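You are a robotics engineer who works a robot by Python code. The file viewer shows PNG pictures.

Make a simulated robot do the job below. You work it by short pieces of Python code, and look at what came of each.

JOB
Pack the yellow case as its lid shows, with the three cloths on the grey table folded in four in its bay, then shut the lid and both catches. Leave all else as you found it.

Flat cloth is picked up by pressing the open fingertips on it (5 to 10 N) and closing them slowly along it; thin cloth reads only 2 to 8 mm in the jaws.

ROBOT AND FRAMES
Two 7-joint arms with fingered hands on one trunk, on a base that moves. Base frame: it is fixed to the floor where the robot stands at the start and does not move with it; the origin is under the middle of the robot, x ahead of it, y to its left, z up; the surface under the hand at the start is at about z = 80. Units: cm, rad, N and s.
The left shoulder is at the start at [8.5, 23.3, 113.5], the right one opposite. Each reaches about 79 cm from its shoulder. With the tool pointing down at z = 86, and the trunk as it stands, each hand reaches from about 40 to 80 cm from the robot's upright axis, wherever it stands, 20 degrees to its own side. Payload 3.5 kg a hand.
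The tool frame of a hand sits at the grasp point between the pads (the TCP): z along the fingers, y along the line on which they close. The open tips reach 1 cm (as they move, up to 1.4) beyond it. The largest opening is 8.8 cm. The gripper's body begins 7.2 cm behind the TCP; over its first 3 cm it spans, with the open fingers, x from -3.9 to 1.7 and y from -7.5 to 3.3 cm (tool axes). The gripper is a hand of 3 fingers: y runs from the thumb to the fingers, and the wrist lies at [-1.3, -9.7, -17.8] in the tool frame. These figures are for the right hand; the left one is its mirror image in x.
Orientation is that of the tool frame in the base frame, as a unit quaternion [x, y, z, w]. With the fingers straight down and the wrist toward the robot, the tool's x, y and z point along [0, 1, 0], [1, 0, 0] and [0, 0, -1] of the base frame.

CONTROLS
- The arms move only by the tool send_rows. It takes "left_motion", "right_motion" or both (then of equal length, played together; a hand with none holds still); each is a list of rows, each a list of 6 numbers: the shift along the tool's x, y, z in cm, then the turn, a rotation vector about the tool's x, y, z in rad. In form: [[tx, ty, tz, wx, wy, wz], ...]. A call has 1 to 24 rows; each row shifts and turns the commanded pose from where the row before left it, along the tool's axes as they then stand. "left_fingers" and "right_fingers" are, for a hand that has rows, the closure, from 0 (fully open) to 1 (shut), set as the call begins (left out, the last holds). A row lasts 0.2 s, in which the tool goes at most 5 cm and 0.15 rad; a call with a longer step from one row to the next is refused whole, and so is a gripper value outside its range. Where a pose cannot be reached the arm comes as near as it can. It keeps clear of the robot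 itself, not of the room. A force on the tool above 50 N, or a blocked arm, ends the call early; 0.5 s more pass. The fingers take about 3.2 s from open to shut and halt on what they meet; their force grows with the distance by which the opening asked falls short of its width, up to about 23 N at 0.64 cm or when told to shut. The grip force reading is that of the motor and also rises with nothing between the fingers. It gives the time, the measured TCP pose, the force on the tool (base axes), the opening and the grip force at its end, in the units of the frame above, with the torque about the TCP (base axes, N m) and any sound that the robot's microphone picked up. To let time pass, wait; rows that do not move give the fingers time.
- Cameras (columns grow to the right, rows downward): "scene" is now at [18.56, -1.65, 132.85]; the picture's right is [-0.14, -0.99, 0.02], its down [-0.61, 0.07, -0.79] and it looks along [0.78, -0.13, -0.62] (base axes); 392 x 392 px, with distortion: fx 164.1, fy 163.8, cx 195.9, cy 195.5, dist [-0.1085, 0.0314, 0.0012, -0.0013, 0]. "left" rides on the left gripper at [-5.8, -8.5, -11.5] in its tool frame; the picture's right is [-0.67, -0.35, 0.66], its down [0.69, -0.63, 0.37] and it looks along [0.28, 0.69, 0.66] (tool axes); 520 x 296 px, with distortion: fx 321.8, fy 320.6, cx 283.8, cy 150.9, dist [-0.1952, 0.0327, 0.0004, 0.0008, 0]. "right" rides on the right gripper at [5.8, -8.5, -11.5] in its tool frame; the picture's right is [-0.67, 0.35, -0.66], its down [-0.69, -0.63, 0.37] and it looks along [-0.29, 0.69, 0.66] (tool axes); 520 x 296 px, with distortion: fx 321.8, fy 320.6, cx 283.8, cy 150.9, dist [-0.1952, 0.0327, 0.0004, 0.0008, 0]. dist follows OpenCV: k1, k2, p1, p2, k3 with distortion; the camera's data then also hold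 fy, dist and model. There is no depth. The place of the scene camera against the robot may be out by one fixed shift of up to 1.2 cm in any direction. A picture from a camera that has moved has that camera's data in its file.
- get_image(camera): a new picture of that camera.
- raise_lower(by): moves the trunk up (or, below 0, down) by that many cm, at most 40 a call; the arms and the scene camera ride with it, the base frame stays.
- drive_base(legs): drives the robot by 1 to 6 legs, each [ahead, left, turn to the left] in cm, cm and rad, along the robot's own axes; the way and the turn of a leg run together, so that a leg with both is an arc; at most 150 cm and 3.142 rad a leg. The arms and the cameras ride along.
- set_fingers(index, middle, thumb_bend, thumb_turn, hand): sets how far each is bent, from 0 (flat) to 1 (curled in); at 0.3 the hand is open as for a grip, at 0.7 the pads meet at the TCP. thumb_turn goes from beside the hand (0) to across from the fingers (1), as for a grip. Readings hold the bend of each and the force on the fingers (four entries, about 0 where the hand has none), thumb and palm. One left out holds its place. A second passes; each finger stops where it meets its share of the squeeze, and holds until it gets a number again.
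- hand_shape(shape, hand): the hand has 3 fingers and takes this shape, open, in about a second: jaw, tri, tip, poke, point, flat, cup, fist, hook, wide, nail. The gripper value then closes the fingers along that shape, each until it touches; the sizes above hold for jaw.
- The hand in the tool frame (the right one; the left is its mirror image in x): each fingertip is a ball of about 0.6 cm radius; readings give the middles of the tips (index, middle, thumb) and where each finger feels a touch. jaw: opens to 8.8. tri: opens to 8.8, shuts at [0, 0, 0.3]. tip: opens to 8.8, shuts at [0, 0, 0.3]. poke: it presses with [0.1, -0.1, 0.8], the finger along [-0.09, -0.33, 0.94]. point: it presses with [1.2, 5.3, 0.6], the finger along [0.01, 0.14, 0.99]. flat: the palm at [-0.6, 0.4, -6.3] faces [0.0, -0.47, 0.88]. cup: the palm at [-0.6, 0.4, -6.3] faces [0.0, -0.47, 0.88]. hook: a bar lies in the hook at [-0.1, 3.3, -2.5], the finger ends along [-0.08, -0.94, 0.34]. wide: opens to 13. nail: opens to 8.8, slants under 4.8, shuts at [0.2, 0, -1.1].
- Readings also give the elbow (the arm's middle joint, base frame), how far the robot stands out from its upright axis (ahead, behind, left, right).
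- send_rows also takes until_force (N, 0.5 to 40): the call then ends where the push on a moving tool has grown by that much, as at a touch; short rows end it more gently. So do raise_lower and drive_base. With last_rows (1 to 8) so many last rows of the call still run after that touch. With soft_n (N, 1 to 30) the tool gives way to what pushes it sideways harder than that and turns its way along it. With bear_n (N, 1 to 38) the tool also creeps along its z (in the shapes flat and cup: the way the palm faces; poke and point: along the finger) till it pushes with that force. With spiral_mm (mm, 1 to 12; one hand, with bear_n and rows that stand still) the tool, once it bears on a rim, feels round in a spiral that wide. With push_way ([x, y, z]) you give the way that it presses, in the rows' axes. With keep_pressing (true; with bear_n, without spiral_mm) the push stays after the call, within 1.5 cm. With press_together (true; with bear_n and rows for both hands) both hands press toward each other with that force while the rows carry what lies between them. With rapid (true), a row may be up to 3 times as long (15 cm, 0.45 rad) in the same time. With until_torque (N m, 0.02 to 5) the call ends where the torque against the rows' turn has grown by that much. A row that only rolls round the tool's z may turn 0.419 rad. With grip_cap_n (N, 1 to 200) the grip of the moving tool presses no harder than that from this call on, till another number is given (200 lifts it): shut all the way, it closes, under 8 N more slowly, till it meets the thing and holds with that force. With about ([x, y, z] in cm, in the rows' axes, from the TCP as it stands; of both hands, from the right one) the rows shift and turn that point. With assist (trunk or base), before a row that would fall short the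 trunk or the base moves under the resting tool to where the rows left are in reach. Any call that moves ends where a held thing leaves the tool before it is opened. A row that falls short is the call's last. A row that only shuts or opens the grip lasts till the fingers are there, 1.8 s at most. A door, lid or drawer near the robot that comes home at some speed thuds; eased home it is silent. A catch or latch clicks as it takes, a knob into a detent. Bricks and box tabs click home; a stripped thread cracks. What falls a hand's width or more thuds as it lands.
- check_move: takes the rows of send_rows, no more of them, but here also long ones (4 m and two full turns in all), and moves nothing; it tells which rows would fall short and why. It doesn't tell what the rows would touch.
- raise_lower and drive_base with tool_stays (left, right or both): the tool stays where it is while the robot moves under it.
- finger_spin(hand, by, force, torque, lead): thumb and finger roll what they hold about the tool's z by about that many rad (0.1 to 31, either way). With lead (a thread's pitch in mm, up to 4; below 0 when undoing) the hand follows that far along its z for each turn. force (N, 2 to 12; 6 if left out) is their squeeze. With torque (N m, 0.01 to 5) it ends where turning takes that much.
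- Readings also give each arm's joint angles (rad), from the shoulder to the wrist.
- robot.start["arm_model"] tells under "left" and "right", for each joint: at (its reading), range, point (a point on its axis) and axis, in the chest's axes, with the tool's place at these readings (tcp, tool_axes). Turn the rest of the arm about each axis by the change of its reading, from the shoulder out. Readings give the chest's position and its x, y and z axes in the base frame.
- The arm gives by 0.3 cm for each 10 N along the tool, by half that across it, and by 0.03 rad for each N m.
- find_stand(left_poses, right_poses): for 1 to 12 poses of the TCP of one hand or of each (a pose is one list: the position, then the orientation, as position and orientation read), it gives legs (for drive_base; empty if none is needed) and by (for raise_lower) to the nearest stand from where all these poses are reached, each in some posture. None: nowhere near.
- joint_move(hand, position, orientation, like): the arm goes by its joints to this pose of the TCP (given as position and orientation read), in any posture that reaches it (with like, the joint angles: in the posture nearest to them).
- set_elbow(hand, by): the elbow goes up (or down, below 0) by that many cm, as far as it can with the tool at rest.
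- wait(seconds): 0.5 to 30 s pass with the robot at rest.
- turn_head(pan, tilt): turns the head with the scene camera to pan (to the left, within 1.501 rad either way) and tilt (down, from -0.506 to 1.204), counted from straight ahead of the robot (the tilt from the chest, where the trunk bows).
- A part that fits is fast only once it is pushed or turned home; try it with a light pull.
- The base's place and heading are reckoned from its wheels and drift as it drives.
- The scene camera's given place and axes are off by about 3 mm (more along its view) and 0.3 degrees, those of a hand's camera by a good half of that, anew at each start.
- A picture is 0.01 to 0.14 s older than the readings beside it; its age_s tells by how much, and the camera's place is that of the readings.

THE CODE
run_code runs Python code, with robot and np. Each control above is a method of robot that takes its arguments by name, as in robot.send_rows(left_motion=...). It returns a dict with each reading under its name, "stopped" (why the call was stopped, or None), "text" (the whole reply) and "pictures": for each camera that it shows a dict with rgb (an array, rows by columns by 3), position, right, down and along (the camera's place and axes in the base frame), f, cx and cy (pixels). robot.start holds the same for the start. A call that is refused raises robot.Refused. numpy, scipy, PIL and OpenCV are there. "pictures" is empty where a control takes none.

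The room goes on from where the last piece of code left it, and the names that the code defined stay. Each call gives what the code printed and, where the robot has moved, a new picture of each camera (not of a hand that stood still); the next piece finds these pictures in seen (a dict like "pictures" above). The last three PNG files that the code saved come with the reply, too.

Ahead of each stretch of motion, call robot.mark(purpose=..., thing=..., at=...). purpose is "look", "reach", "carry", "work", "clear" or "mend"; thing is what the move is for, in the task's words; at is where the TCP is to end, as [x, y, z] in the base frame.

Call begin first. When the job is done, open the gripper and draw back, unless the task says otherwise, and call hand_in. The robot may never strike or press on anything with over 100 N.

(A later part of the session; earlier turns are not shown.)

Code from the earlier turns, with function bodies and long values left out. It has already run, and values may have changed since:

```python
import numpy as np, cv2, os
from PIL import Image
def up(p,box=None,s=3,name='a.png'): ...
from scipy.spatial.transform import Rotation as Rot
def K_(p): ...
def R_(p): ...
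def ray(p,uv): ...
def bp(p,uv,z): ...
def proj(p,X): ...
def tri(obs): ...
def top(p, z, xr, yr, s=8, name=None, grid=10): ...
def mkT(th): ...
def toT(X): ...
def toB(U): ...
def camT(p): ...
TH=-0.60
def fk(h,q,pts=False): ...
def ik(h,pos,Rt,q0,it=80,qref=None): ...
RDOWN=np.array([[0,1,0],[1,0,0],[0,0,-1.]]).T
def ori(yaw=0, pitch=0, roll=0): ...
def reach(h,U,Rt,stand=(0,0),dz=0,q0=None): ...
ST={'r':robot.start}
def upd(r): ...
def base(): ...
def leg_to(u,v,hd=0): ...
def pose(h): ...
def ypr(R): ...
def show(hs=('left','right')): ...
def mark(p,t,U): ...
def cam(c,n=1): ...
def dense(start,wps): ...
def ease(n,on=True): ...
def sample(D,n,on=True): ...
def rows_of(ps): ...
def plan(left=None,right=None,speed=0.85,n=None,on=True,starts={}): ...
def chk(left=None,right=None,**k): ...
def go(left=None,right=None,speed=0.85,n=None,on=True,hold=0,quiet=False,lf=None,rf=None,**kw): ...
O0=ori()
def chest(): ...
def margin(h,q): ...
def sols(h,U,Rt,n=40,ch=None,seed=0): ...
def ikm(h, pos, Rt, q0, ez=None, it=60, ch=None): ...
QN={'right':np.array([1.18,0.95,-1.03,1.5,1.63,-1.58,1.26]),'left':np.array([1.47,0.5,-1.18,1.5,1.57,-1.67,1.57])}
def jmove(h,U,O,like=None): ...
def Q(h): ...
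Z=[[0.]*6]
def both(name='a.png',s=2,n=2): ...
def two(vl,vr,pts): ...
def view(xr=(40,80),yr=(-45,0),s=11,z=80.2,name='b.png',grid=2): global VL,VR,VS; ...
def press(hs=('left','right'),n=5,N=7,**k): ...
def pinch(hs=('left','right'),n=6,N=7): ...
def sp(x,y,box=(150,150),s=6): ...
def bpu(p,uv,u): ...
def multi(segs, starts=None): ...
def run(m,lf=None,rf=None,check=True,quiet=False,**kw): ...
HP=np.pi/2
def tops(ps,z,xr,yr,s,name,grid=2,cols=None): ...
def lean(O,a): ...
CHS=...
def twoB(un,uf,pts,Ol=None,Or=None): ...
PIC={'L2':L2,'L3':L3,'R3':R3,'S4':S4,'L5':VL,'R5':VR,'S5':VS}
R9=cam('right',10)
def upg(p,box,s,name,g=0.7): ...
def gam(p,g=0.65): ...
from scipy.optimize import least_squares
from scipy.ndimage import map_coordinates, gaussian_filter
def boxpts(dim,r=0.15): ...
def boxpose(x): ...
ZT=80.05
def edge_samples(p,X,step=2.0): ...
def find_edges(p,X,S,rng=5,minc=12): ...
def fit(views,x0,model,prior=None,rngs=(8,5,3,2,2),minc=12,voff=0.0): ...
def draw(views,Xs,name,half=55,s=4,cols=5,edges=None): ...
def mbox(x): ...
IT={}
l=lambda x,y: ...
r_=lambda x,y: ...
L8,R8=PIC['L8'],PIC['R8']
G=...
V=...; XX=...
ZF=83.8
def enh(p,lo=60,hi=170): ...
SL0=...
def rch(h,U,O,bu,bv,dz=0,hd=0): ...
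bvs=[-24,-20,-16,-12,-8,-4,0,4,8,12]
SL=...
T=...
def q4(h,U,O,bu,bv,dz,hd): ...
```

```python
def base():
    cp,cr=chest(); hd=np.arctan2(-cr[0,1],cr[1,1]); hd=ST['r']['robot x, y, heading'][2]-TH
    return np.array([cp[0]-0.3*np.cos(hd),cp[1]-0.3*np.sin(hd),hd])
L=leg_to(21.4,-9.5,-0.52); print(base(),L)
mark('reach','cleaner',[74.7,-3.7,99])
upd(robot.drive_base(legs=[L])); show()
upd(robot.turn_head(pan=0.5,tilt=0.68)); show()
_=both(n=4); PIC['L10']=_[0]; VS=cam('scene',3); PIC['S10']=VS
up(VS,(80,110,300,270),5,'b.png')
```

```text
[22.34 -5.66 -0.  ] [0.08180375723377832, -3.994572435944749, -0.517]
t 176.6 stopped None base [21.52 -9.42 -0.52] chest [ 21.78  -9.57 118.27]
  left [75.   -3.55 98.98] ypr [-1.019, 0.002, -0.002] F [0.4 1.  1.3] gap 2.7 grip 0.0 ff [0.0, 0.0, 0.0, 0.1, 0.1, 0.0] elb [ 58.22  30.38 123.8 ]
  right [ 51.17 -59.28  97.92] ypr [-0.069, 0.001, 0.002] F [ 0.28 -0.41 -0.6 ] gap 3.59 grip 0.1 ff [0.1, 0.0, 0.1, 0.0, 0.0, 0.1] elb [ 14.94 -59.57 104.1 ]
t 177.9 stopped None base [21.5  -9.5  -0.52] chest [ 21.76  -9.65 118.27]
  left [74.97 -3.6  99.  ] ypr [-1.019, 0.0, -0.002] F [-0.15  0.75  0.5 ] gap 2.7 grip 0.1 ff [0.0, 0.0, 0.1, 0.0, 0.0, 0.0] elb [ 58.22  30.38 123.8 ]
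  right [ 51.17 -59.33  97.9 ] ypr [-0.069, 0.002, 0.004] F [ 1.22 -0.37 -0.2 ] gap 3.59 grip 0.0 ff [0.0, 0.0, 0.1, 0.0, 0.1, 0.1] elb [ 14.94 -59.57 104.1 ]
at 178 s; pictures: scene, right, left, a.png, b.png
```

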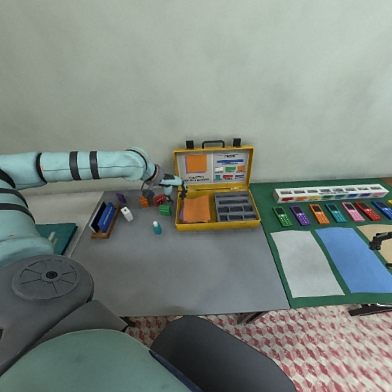

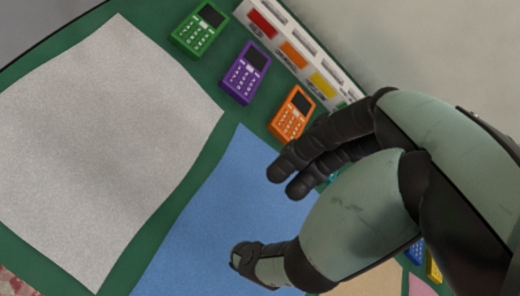

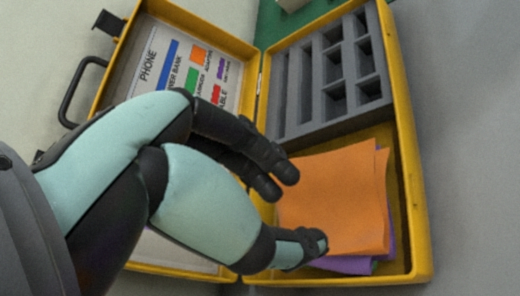

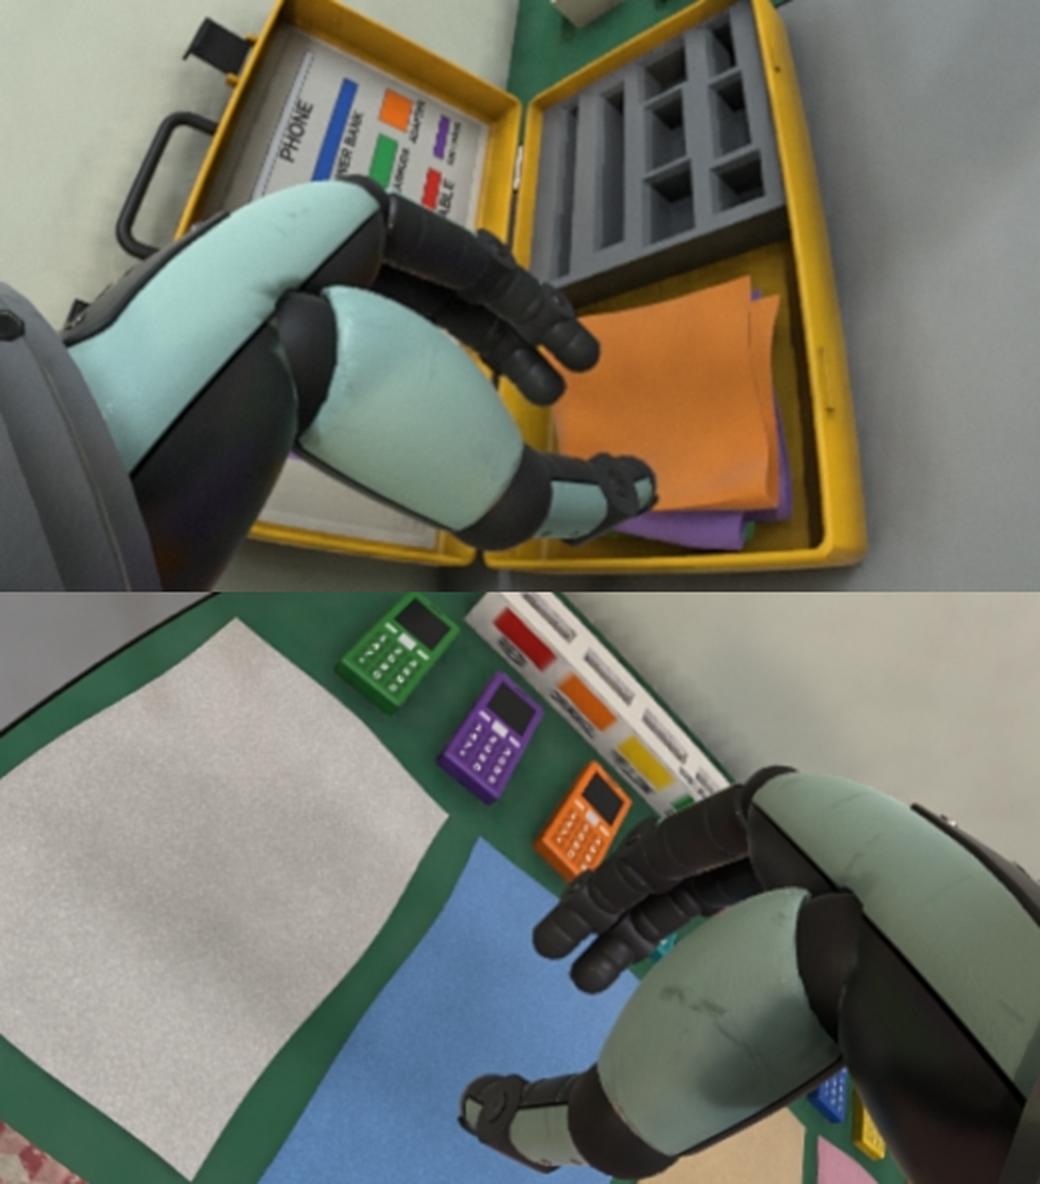

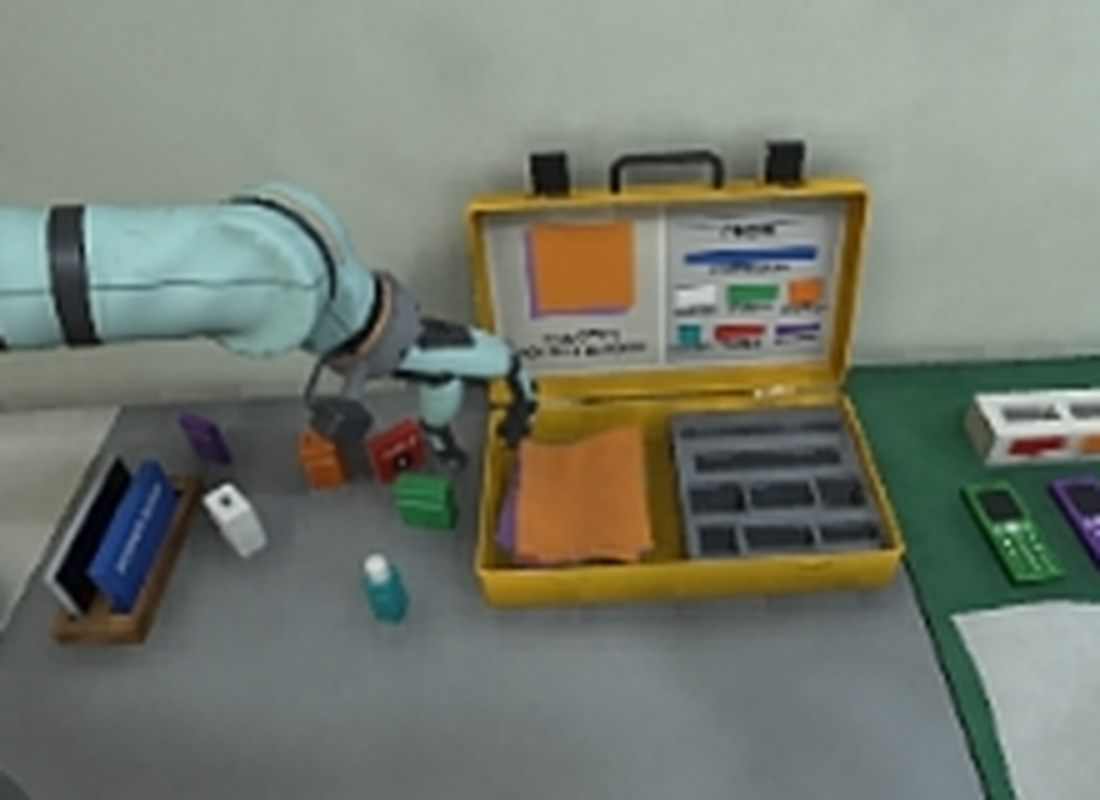

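```python
def foam_segs(x,cpos,names=None):
    # x: du,dv,dyaw,z ; the dark mouth of each slot as seen from cpos
    c0=np.array([84.,-27.2]); R2=np.array([[np.cos(x[2]),-np.sin(x[2])],[np.sin(x[2]),np.cos(x[2])]]); out=[]
    for k,(u,v,a,b) in SL.items():
        if names and k not in names: continue
        for ax,sg in ((0,1),(0,-1),(1,1),(1,-1)):
            hh=np.array([a,b])/2; n=np.zeros(2); n[ax]=sg; t=np.array([n[1],n[0]])*sg; e=np.array([u,v])+n*hh[ax]
            slope=((cpos[:2]-e)@n)/(cpos[2]-ZF)
            ins,z=(0,x[3]) if slope>0.75 else (0.3,x[3]-0.4)
            L=hh[1-ax]-0.75
            for s in np.linspace(-L,L,max(3,int(L*2/0.35))):
                q=e-n*ins+t*s
                out.append(np.r_[c0+x[:2]+R2@(q-c0),z,c0+x[:2]+R2@(q-n*0.1-c0),z])
    return np.array(out)
def fit_foam(views,x0,freez=False,names=None,rngs=(7,4,2.5,2),name=None):
    x=np.array(x0,float)
    for rg in rngs:
        D=[]
        for p in views:
            S=foam_segs(x,p['position'],names); q=proj(p,S[:,:3]); q2=proj(p,S[:,3:])
            # image normal of the edge
            tt=np.cross(S[:,3:]-S[:,:3],[0,0,1]); tq=proj(p,S[:,:3]+tt)-q; N=np.c_[tq[:,1],-tq[:,0]]; N/=np.linalg.norm(N,axis=1,keepdims=True)+1e-9; N*=np.sign(((q2-q)*N).sum(1))[:,None]
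            f=gaussian_filter(p['rgb'].astype(float),(0.6,0.6,0)); g=np.log(f.mean(2)+5); ch=(f.max(2)-f.min(2))/(f.mean(2)+15)
            s=np.arange(-rg,rg+.01,0.25); P=q[:,None]+s[None,:,None]*N[:,None]
            sm=lambda im,P: map_coordinates(im,[P[...,1],P[...,0]],order=1,mode='nearest')
            Gd=sm(g,P-N[:,None])-sm(g,P+N[:,None]); k=(Gd*np.exp(-(s/rg)**2*.5)).argmax(1); Tq=q+s[k][:,None]*N
            h,w=g.shape; ok=(Gd[np.arange(len(k)),k]>0.1)&(q[:,0]>3)&(q[:,0]<w-4)&(q[:,1]>3)&(q[:,1]<h-4)&(k>0)&(k<len(s)-1)
            ok&=(sm(ch,Tq-3*N)<0.22)&(sm(ch,Tq+3*N)<0.3)
            if 'occ' in p: ok&=sm(p['occ'].astype(float),q)<0.01
            D.append((ok,Tq,N))
        def res(y):
            y=np.r_[y[:3],y[3] if freez else x[3]]; out=[]
            for p,(ok,Tq,N) in zip(views,D):
                e=((proj(p,foam_segs(y,p['position'],names)[:,:3])-Tq)*N).sum(1)[ok]; c=max(.6,rg/4); out.append(np.sign(e)*c*np.sqrt(np.log1p((e/c)**2)))
            return np.concatenate(out+[(y-np.array(x0))/np.array([1,1,.02,.5])])
        s_=least_squares(res,x); x=np.r_[s_.x[:3],s_.x[3] if freez else x[3]]
    if name:
        ims=[]
        for p,(ok,Tq,N) in zip(views,D):
            im=cv2.resize(gam(p)['rgb'],None,fx=2.5,fy=2.5,interpolation=cv2.INTER_CUBIC)
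            for q,o in zip(proj(p,foam_segs(x,p['position'],names)[:,:3]),ok): cv2.circle(im,tuple(int(round(a)) for a in (q+.5)*2.5-.5),2,(0,255,0) if o else (255,0,0),-1)
            ims.append(im)
        Image.fromarray(np.vstack(ims)).save(name)
    print('foam',np.round(x,3).tolist(),'n',[int(d[0].sum()) for d in D],'rms %.2f'%np.sqrt(np.mean(s_.fun**2)))
    return x
# hand mask of the left camera
HM=np.zeros((296,520),np.uint8)
cv2.fillPoly(HM,[np.array([(0,135),(40,150),(105,102),(180,82),(200,92),(255,110),(305,165),(318,200),(338,235),(330,270),(240,288),(150,232),(90,296),(0,296)])],1)
HM=HM>0
def lcam(n=5):
    p=cam('left',n); p['occ']=HM; return p
def lpic(k): p=PIC[k]; p['occ']=HM; return p
fit_foam([R9],[0,0,0,83.8]); fit_foam([lpic('L3')],[.4,0,0,83.8]); fit_foam([lpic('L5')],[.3,-.3,0,83.8])
FO=fit_foam([lpic('L10')],[.3,0,0,83.8],name='a.png')
def clo(w): return float(np.clip(1-w/8.8,0,1))
def grasp_pose(k,depth=0.8,xo=0.1):
    x=IT[k]; O=ori(x[2]); return np.array([x[0],x[1],ZT+x[5]-depth])-O[:,0]*xo,O
U,O=grasp_pose('cleaner'); mark('reach','cleaner',U)
run(plan(left=[(U+[0,-2,10],ori(-.4)),(U+[0,0,4.5],O)]),lf=clo(4.2))
PIC['c1']=lcam()
```

```text
foam [-0.018, -0.015, 0.003, 83.8] n [322] rms 0.31
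foam [0.587, 0.278, 0.007, 83.8] n [296] rms 0.32
foam [0.509, -0.07, 0.005, 83.8] n [248] rms 0.31
foam [0.438, -0.041, 0.008, 83.8] n [332] rms 0.38
rows 9
t 180.2 stopped None base [21.48 -9.48 -0.52] chest [ 21.74  -9.62 118.27]
  left [74.46  6.65 89.03] ypr [-0.17, -0.001, -0.002] F [1.02 0.46 0.7 ] gap 4.05 grip 0.0 ff [0.1, 0.0, 0.0, 0.1, 0.0, 0.0] elb [ 56.39  32.16 122.7 ]
  >> left joints allow a turn about the tool's z of: [0.524, -0.873]
at 180 s; pictures: scene, left, a.png
```

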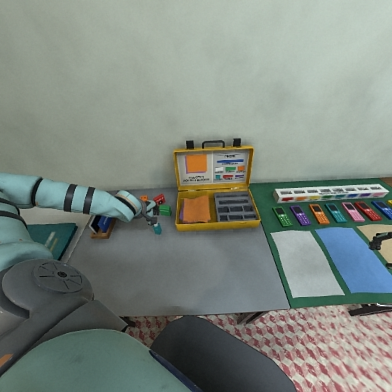

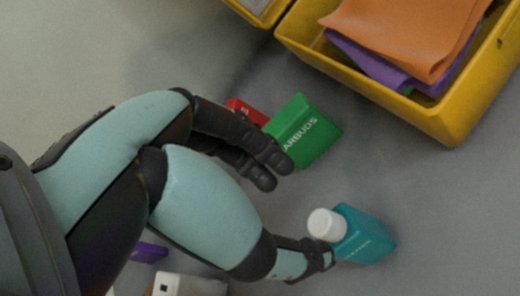

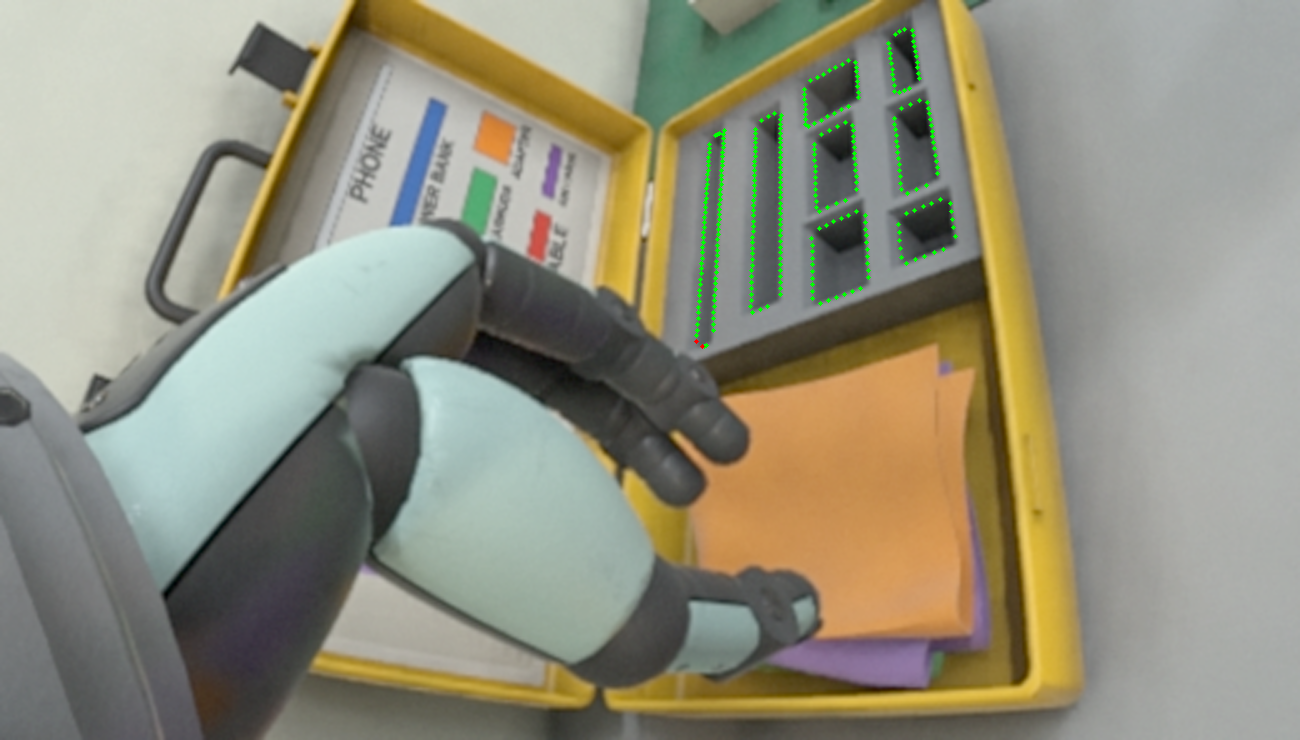

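```python
def refit(k,views,prior=(1,1,.3,.03,.03,.03),rngs=(9,5,3,2),name='a.png',half=75,x0=None):
    x,Xs,e=fit(views,IT[k] if x0 is None else x0,mbox,prior=list(prior),rngs=rngs); print(k,np.round(x,2).tolist(),'rms %.2f'%e)
    draw(views,Xs,name,half=half,s=4,cols=len(views)); return x
x=refit('cleaner',[PIC['c1']],prior=(1,1,.3,.1,.1,.1))
```

```text
cleaner [74.58, 6.89, -0.21, 2.27, 2.29, 5.35] rms 0.13
at 180 s; pictures: a.png
```

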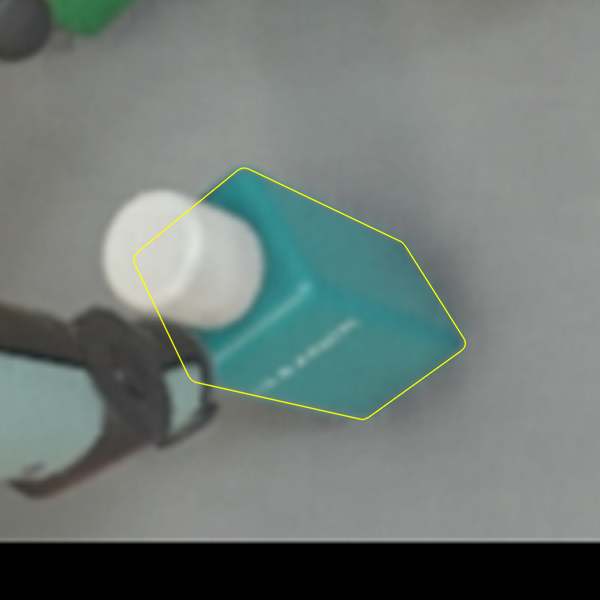

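```python
def grab(k,x,cap=8,depth=0.8,xo=0.1,n=4,du=0):
    IT[k]=x; U,O=grasp_pose(k,depth,xo); U=U+O[:,1]*du
    go(left=[(U+[0,0,2.2],O),(U,O)],n=n,quiet=True)
    r=upd(robot.send_rows(left_motion=Z*4,left_fingers=1,grip_cap_n=cap)); show(['left']); print(r['left_fingertips'])
x=grab('cleaner',x)
PIC['c2']=lcam(); up(PIC['c2'],(200,110,420,296),5,'b.png')
```

```text
t 183.2 stopped None base [21.49 -9.47 -0.52] chest [ 21.75  -9.62 118.27]
  left [74.62  6.78 84.6 ] ypr [-0.206, 0.001, -0.003] F [0.68 0.95 1.  ] gap 2.11 grip 8.1 ff [4.7, 2.4, 0.0, 0.0, 7.0, 0.1] elb [ 57.14  31.95 119.4 ]
  >> left joints allow a turn about the tool's z of: [0.524, -0.873]
[[-0.49, 1.54, 0.32], [0.9, 1.53, 0.31], [0.09, -1.67, 0.08]]
at 183 s; pictures: scene, left, b.png
```

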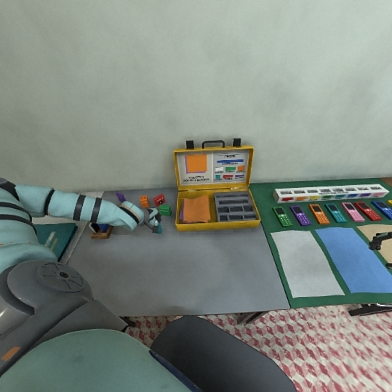

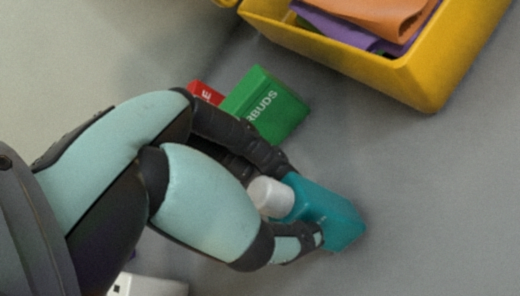

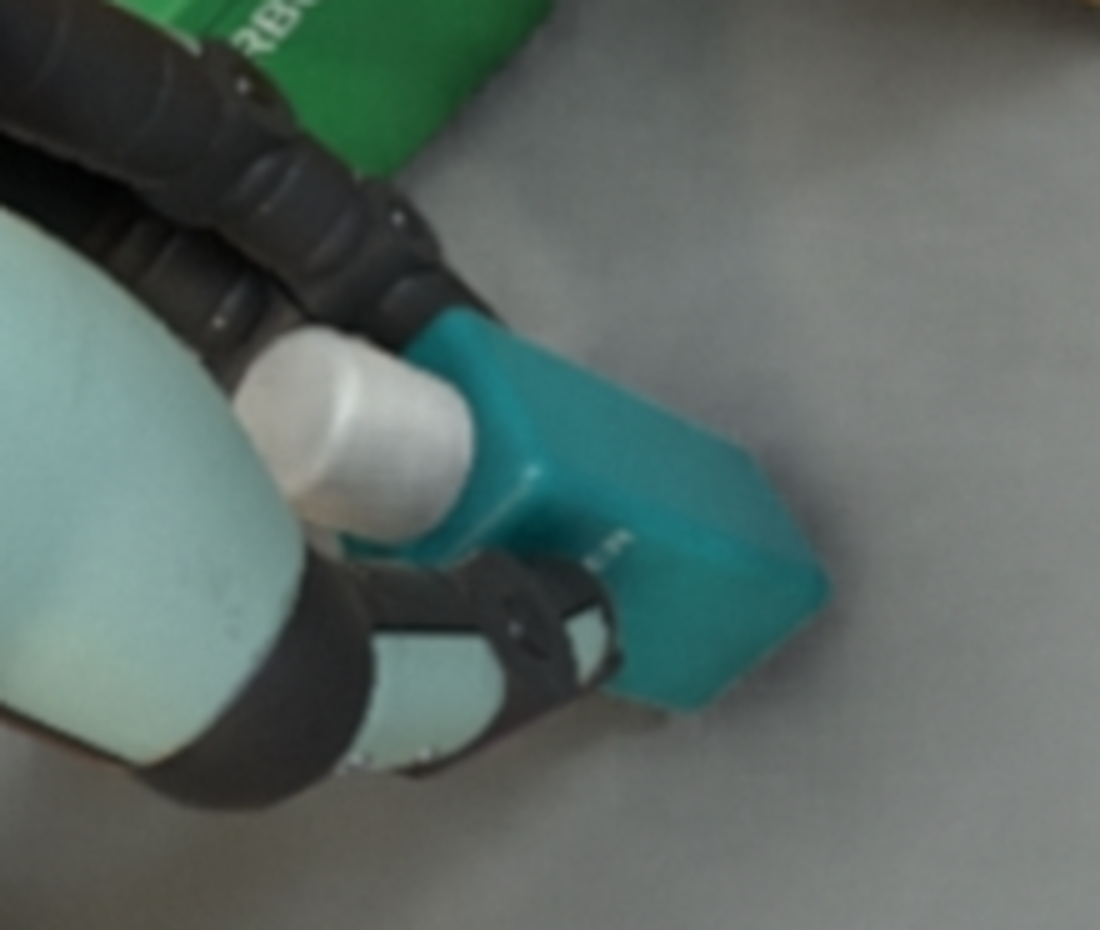

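```python
HM2=np.zeros((296,520),np.uint8)
def item_pose(k,y,tp):
    P,R=tp; d=IT[k][3:6]; Ri=R@Rot.from_rotvec(y[3:6]).as_matrix()@RDOWN.T
    g=P+R@y[:3]   # point on the item's axis, HD below its top
    return g,Ri
def item_pts(k,y,tp):
    g,Ri=item_pose(k,y,tp); d=IT[k][3:6]; c=g+Ri@np.array([0,0,HD-d[2]/2]); return boxpts(d)@Ri.T+c
HD=1.0
def hand_y0(k):
    # from the table fit at the moment of the grip
    P,R=pose('left'); x=IT[k]; g=np.array([x[0],x[1],ZT+x[5]-HD]); Ri=Rot.from_euler('z',x[2]).as_matrix()
    return np.r_[R.T@(g-P),Rot.from_matrix(R.T@Ri@RDOWN).as_rotvec()]
def fit_hand(k,y0,p,prior=(.3,.15,.06,.08,.08,.1),rngs=(6,4,2.5,2),name='a.png',half=85):
    tp=pose('left'); q=dict(p); q.pop('occ',None)
    y,Xs,e=fit([q],np.array(y0),lambda y:item_pts(k,y,tp),prior=list(prior),rngs=rngs)
    ft=np.array(ST['r']['left_fingertips'])
    print(k,'in hand',np.round(y,3).tolist(),'rms %.2f'%e,'tips mid y %.2f'%((ft[0,1]+ft[1,1])/4+ft[2,1]/2))
    draw([q],Xs,name,half=half,s=4,cols=1); return y
def slot(k,F=None):
    F=FO if F is None else F
    c0=np.array([84.,-27.2]); R2=np.array([[np.cos(F[2]),-np.sin(F[2])],[np.sin(F[2]),np.cos(F[2])]])
    return c0+F[:2]+R2@(np.array(SL[k][:2])-c0),F[2]
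def tool_for(k,y,zb,off=(0,0)):
    # tool pose that sets the item upright over its slot with its bottom at zb
    c,yw=slot(k); Ri=Rot.from_euler('z',yw).as_matrix(); R=Ri@RDOWN@Rot.from_rotvec(y[3:6]).as_matrix().T
    g=np.r_[c+np.array(off),zb+IT[k][5]-HD]; return g-R@y[:3],R
def carry(k,y,via=(),zb=85.3,zl=88.5,speed=0.85):
    P,R=pose('left'); U,O=tool_for(k,y,zb); up_=zl-ZT
    mark('carry',NAME[k],U)
    W=[(P+[0,0,up_*0.6],R),(P+(U-P)*[.12,.12,0]+[0,0,up_],R)]+list(via)+[(np.r_[(U+(P-U)*.15)[:2],P[2]+up_],O),(U,O)]
    return run(plan(left=W,speed=speed))
NAME={'cleaner':'cleaner','cable':'cable','sim':'SIM cards','charger':'charger','earbuds':'earbuds','adapter':'adapter','bank':'power bank','phone':'phone'}
k='cleaner'; y=fit_hand(k,hand_y0(k),PIC['c2'],name='b.png')
carry(k,y)
p=PIC['c3']=lcam(); y=fit_hand(k,y,p,name='b.png')
F=fit_foam([p],FO,name='a.png'); fit_foam([p,PIC['L10']],FO,freez=True)
```

```text
cleaner in hand [-0.003, 0.099, 0.186, -0.053, 0.019, 0.01] rms 0.22 tips mid y -0.07
rows 11
t 186.4 stopped None base [21.54 -9.63 -0.52] chest [ 21.8   -9.78 118.23]
  left [ 77.88 -21.4   89.75] ypr [0.014, -0.05, -0.014] F [ 0.68  0.95 -0.5 ] gap 2.11 grip 8.5 ff [4.6, 2.5, 0.1, 0.0, 7.1, 0.1] elb [ 67.27   8.82 110.2 ]
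  >> left joints allow a turn about the tool's z of: [2.967, -0.524]
cleaner in hand [0.045, 0.389, 0.118, 0.043, -0.018, -0.016] rms 0.40 tips mid y -0.07
foam [0.398, 0.347, 0.007, 83.8] n [291] rms 0.34
foam [0.41, 0.047, 0.006, 83.8] n [278, 329] rms 0.38
at 186 s; pictures: scene, left, b.png, a.png
```

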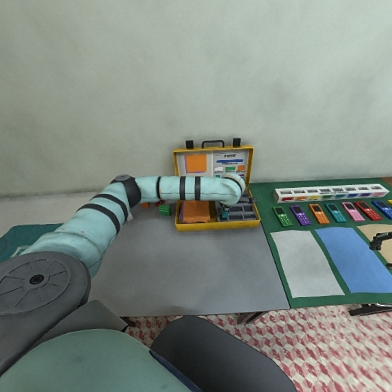

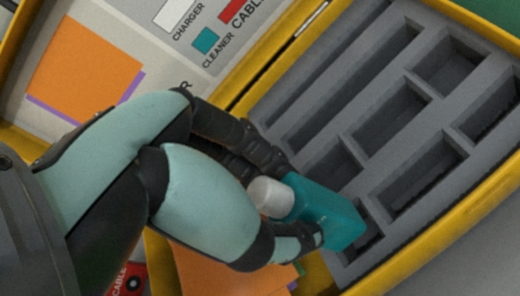

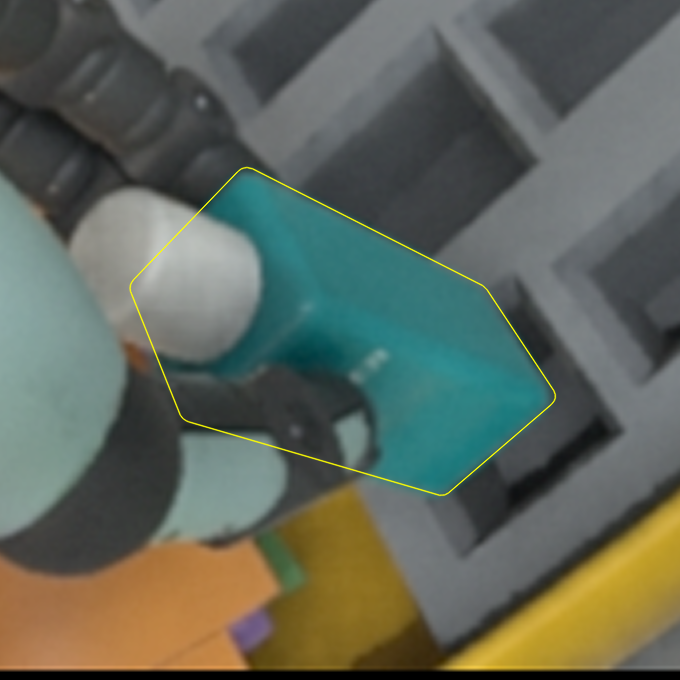

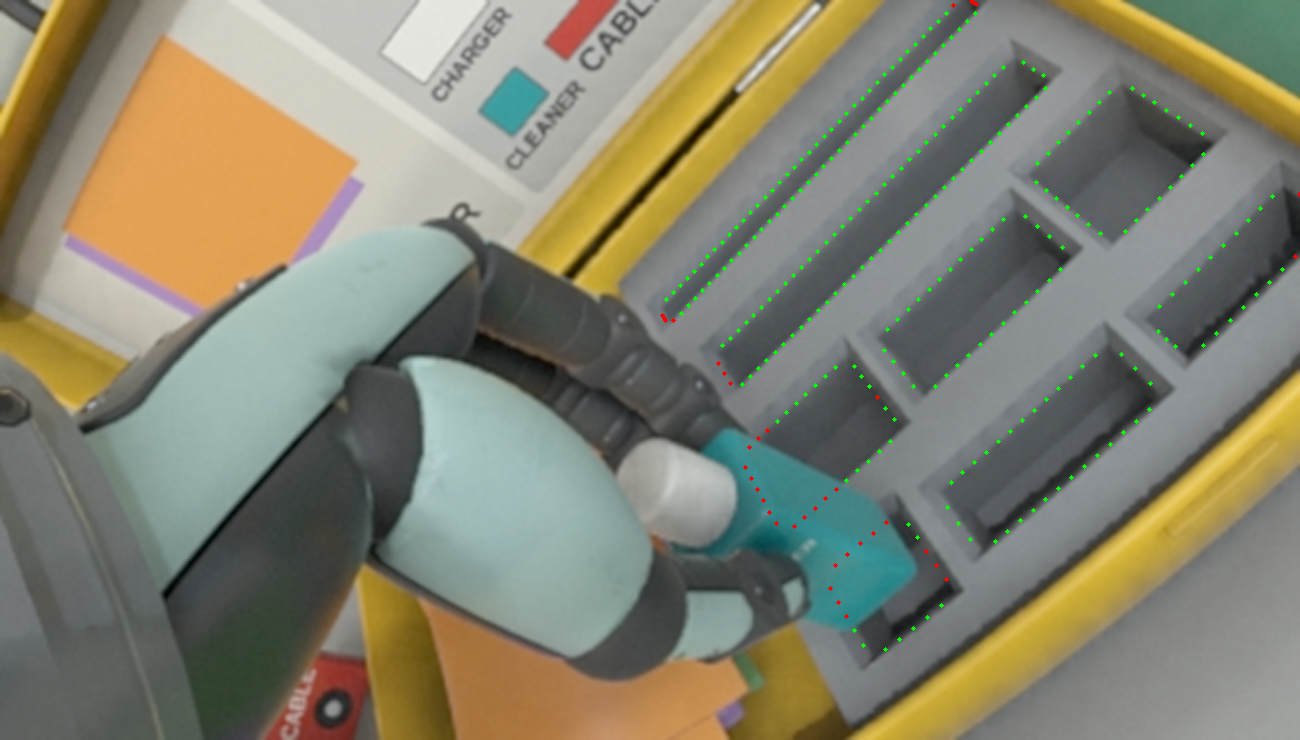

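```python
_fe=find_edges
COL={'cleaner':(20,120,125),'earbuds':(50,150,70),'cable':(190,40,40),'adapter':(215,115,35),'sim':(100,50,140),'bank':(45,75,150)}
def colmask(p,k):
    f=gaussian_filter(p['rgb'].astype(float),(.5,.5,0)); g=f.mean(2,keepdims=True); c=(f-g)/(g+10)
    if k not in COL: return np.linalg.norm(c,axis=2)<0.12
    t=np.array(COL[k],float); t=(t-t.mean())/(t.mean()+10); m=(c@t)/(t@t); cs=(c@t)/(np.linalg.norm(c,axis=2)*np.linalg.norm(t)+1e-9)
    return (m>0.5)&(cs>0.88)
def find_edges(p,X,S,rng=5,minc=12):
    T,ok=_fe(p,X,S,rng,minc)
    if 'cm' in p:
        N=S[:,3:5]; sm=lambda P: map_coordinates(p['cm'].astype(float),[P[:,1],P[:,0]],order=1,mode='nearest')
        ok&=(sm(T-2.5*N)>0.6)
        if p.get('strict',True): ok&=(sm(T+2.5*N)<0.4)
    return T,ok
def prep(p,k,occ=None):
    q={a:b for a,b in p.items() if a not in('occ','cm')}
    if k in COL: q['cm']=colmask(q,k)
    if occ is not None: q['occ']=occ
    return q
THM=np.zeros((296,520),np.uint8); cv2.fillPoly(THM,[np.array([(0,135),(105,102),(180,82),(200,140),(250,190),(268,218),(315,217),(330,240),(320,252),(290,272),(240,280),(150,232),(90,296),(0,296)])],1); THM=THM>0
tp_now=pose('left')
x=refit(k,[prep(PIC['c2'],k,THM)],prior=(1,1,.3,.01,.01,.01),rngs=(7,4,2.5,2),half=85)
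def y_from(k,x,p):
    # tool pose at the time of picture p, from its camera
    Rc=R_(p).T; Rt=Rc@RCT.T; P=p['position']-Rt@PCT
    g=np.array([x[0],x[1],ZT+x[5]-HD]); Ri=Rot.from_euler('z',x[2]).as_matrix()
    return np.r_[Rt.T@(g-P),Rot.from_matrix(Rt.T@Ri@RDOWN).as_rotvec()]
P,R=pose('left'); p=PIC['c3']; PCT=R.T@(p['position']-P); RCT=R.T@R_(p).T; print(PCT)
y=y_from(k,x,PIC['c2']); print(np.round(y,3).tolist())
draw([p],[item_pts(k,y,(P,R))],'b.png',half=85,cols=1)
print(fit_foam([p],F,freez=True))
```

```text
cleaner [74.95, 6.78, -0.19, 2.27, 2.29, 5.35] rms 0.21
[ -5.83  -8.5  -11.49]
[0.074, 0.322, 0.2, 0.001, 0.002, -0.011]
foam [0.453, 0.325, 0.006, 83.718] n [292] rms 0.35
[ 0.45  0.33  0.01 83.72]
at 186 s; pictures: a.png, b.png
```

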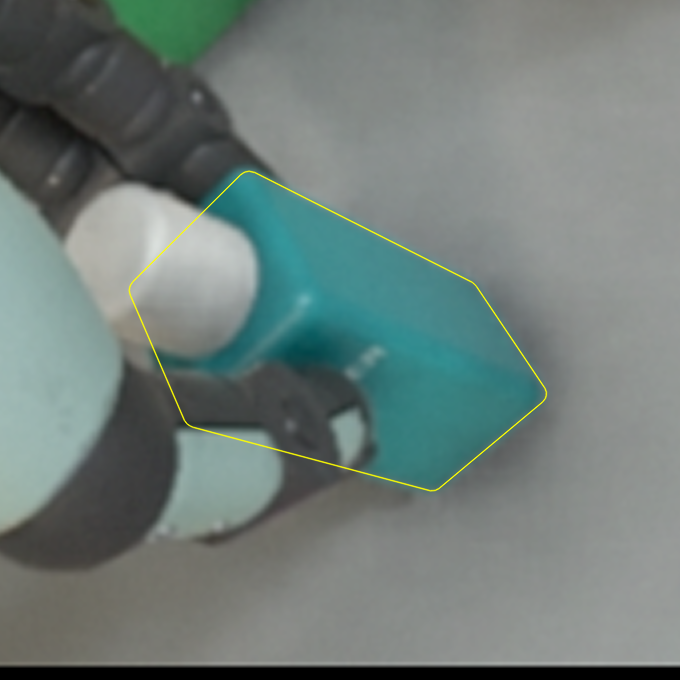

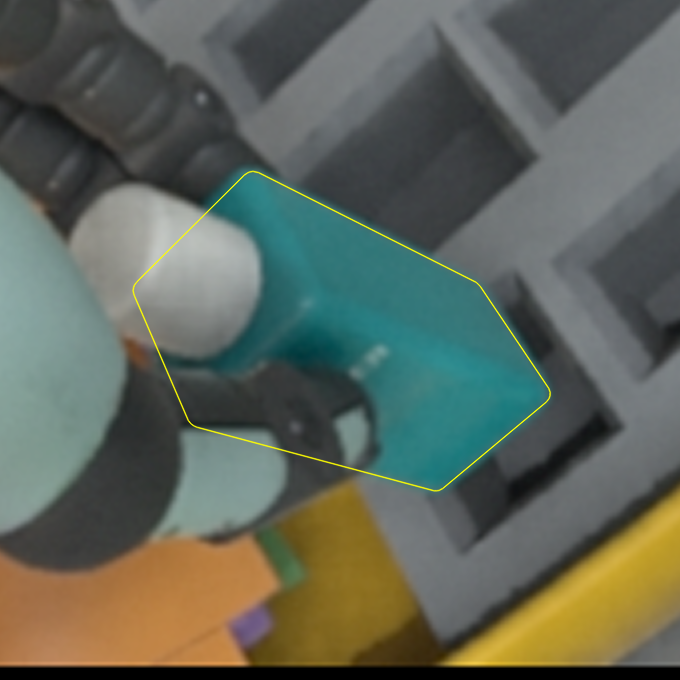

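```python
def insert(k,y,zb=81.7,zt=84.4,uf=6):
    U1,O=tool_for(k,y,zt); U2,_=tool_for(k,y,zb); mark('carry',NAME[k],U2)
    m=multi([dict(left=[(U1,O)],n=3),dict(left=[(U2,O)],n=6,on=False)])
    r=run(m,check=False,until_force=uf); print('target',U2,'item bottom z %.2f'%(item_pose(k,y,pose('left'))[0][2]+HD-IT[k][5])); return r
FO=F.copy()
insert(k,y)
p=lcam(); up(p,(200,60,520,296),4,'b.png')
```

```text
rows 9
t 188.7 stopped None base [21.55 -9.62 -0.52] chest [ 21.81  -9.77 118.23]
  left [ 77.62 -21.16  86.18] ypr [-0.006, -0.001, -0.002] F [0.92 2.2  0.7 ] gap 2.02 grip 7.8 ff [4.3, 2.9, 0.0, 0.0, 7.0, 0.0] elb [ 66.63   8.87 108.2 ]
  >> left joints allow a turn about the tool's z of: [2.967, -0.524]
target [ 77.64 -21.13  86.25] item bottom z 81.63
at 189 s; pictures: scene, left, b.png
```

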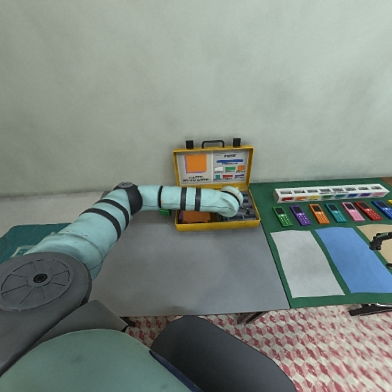

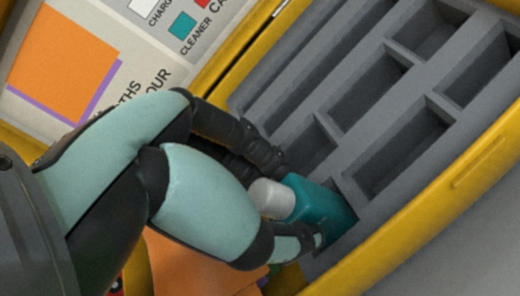

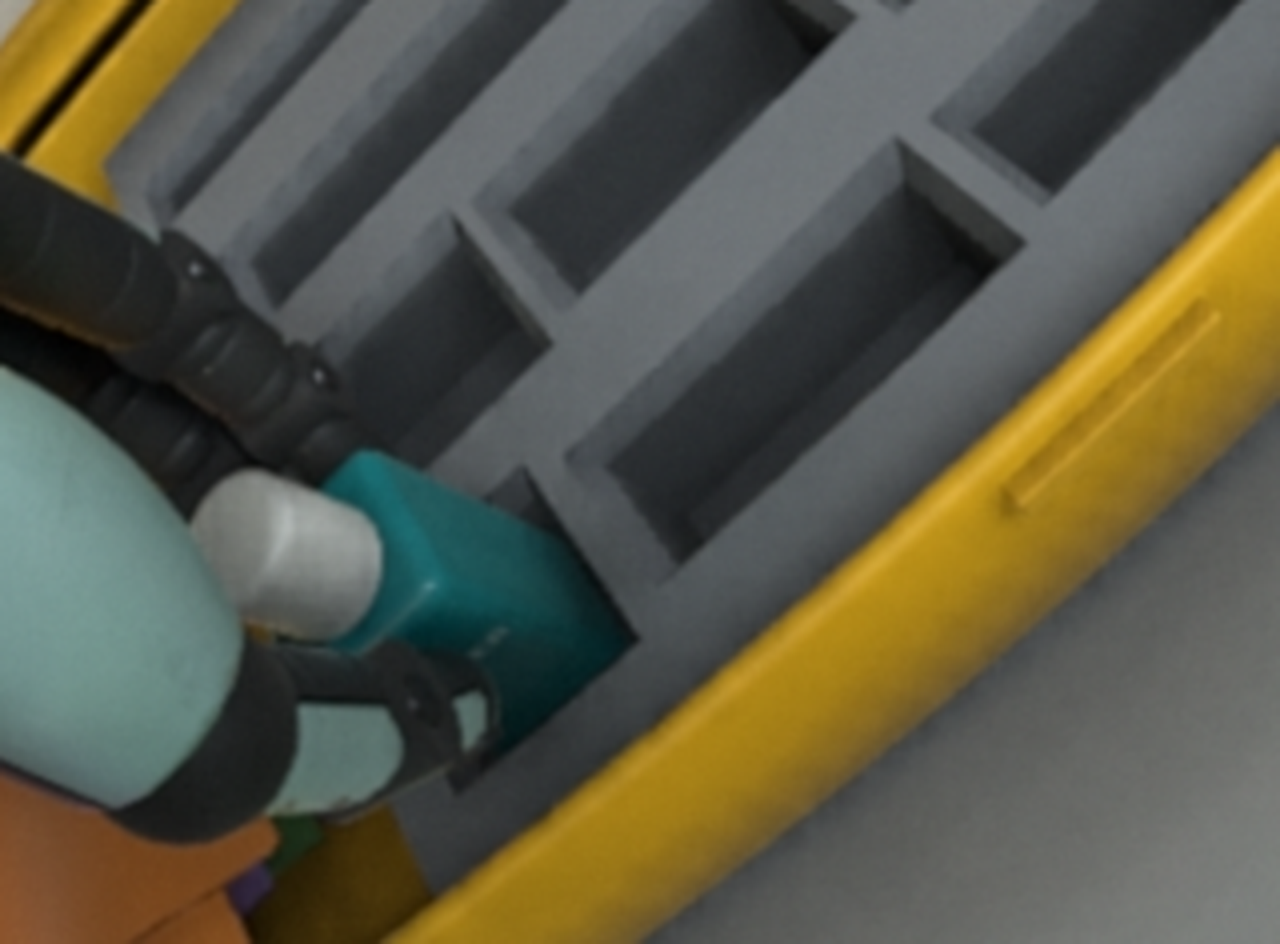

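```python
BIAS=np.array([0.2,0.39,0])
def lcam(n=5):
    p=cam('left',n); Rt=R_(p).T@RCT.T; p['position']=p['position']-Rt@BIAS; p['occ']=HM; return p
PCT=PCT-BIAS; FO=FO-np.array([0.39,0.2,0,0])
def leave(k,nxt,zup=93.5,via=(),hi=4.5,w=None):
    # open, rise straight out, and flow on to just above the next item
    P,R=pose('left'); U,O=grasp_pose(nxt); mark('reach',NAME[nxt],U)
    segs=[dict(left=[(P+[0,0,.15],R)],n=3,on=False),dict(left=[(np.r_[P[:2],P[2]+3.5],R),(np.r_[(P+(U-P)*.15)[:2],zup],R)]+list(via)+[(np.r_[(U+(P-U)*.12)[:2],max(zup,U[2]+hi+2)],O),(U+[0,0,hi],O)])]
    return multi(segs)
m=leave('cleaner','cable'); run(m,check='only')
```

```text
ok 16
at 189 s; pictures: scene
```

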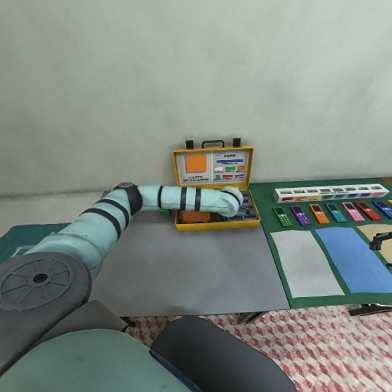

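```python
run(m,lf=clo(3.2),check=False); print(Q('left'))
k='cable'; p=lcam(); x=refit(k,[prep(p,k,HM)])
```

```text
rows 16
t 193.9 stopped None base [21.55 -9.52 -0.52] chest [ 21.81  -9.67 118.28]
  left [91.16  8.22 88.95] ypr [0.662, 0.001, 0.001] F [0.8  0.43 1.5 ] gap 3.05 grip 0.1 ff [0.0, 0.0, 0.0, 0.0, 0.0, 0.0] elb [ 63.76  23.87 114.5 ]
  >> left joints allow a turn about the tool's z of: [1.047, -0.698]
[ 0.89  1.31 -1.    1.54  1.3  -1.66  2.25]
cable [90.9, 8.28, 0.69, 1.38, 5.08, 5.26] rms 0.26
at 194 s; pictures: scene, left, a.png
```

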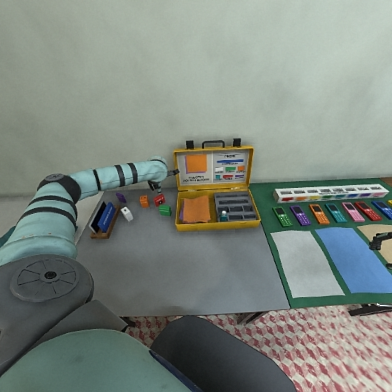

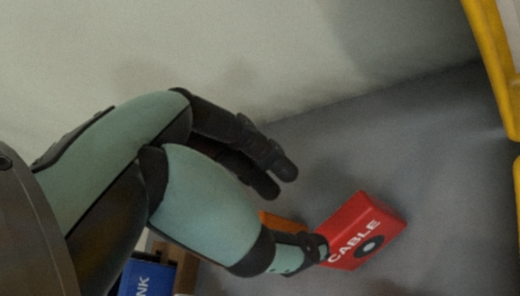

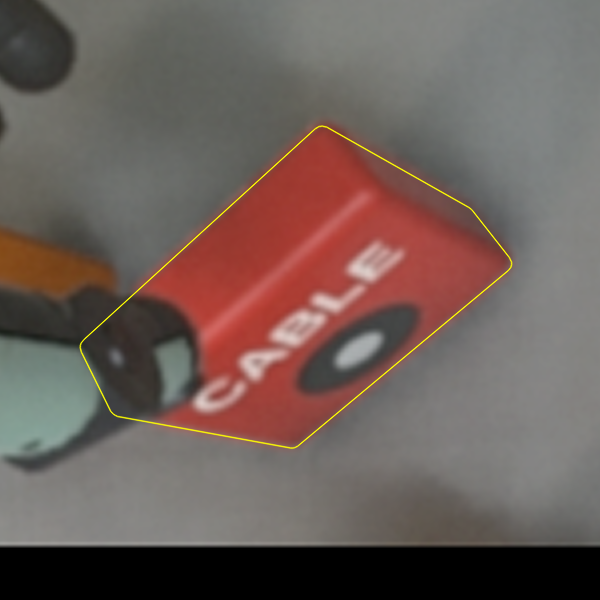

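```python
def after_grab(k,name='b.png',half=95):
    p=lcam(); x=refit(k,[prep(p,k,THM)],prior=(1,1,.3,.02,.02,.02),rngs=(7,4,2.5,2),half=half,name=name)
    IT[k][3:6]=x[3:6]
    y=y_from(k,x,p); ft=np.array(ST['r']['left_fingertips']); print('y',np.round(y,3).tolist(),'tips mid %.2f'%((ft[0,1]+ft[1,1])/4+ft[2,1]/2)); return y
def at_slot(k,y,names=None):
    global FO
    p=lcam(); FO=fit_foam([p],FO,name='a.png',names=names,rngs=(5,3,2))
    draw([p],[item_pts(k,y,pose('left'))],'c.png',half=110,s=4,cols=1); return p
grab(k,x); y=after_grab(k)
r=carry(k,y); p=at_slot(k,y,names=['cable','sim','charger','earbuds','adapter','bank','phone'])
```

```text
t 197.0 stopped None base [21.55 -9.52 -0.52] chest [ 21.81  -9.67 118.28]
  left [90.87  8.13 84.59] ypr [0.686, -0.004, -0.004] F [0.52 0.84 0.7 ] gap 1.0 grip 8.0 ff [5.0, 3.0, 0.0, 0.0, 7.8, 0.1] elb [ 63.88  22.98 112.1 ]
  >> left joints allow a turn about the tool's z of: [1.047, -0.873]
[[-0.51, 1.26, 0.38], [0.93, 1.26, 0.32], [0.04, -1.17, 0.3]]
cable [90.68, 8.15, 0.73, 1.42, 5.08, 5.29] rms 0.42
y [0.133, -0.123, 0.259, -0.005, 0.004, -0.04] tips mid 0.05
rows 14
t 200.8 stopped None base [21.55 -9.66 -0.52] chest [ 21.81  -9.81 118.21]
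  left [ 77.83 -26.49  89.73] ypr [-0.033, -0.008, 0.002] F [1.43 0.74 0.3 ] gap 1.0 grip 8.0 ff [4.9, 3.1, 0.1, 0.0, 8.0, 0.0] elb [ 66.94   3.99 109.8 ]
  >> left joints allow a turn about the tool's z of: [2.618, -0.698]
foam [0.012, 0.136, 0.006, 83.8] n [186] rms 0.30
at 201 s; pictures: scene, left, b.png, a.png, c.png
```

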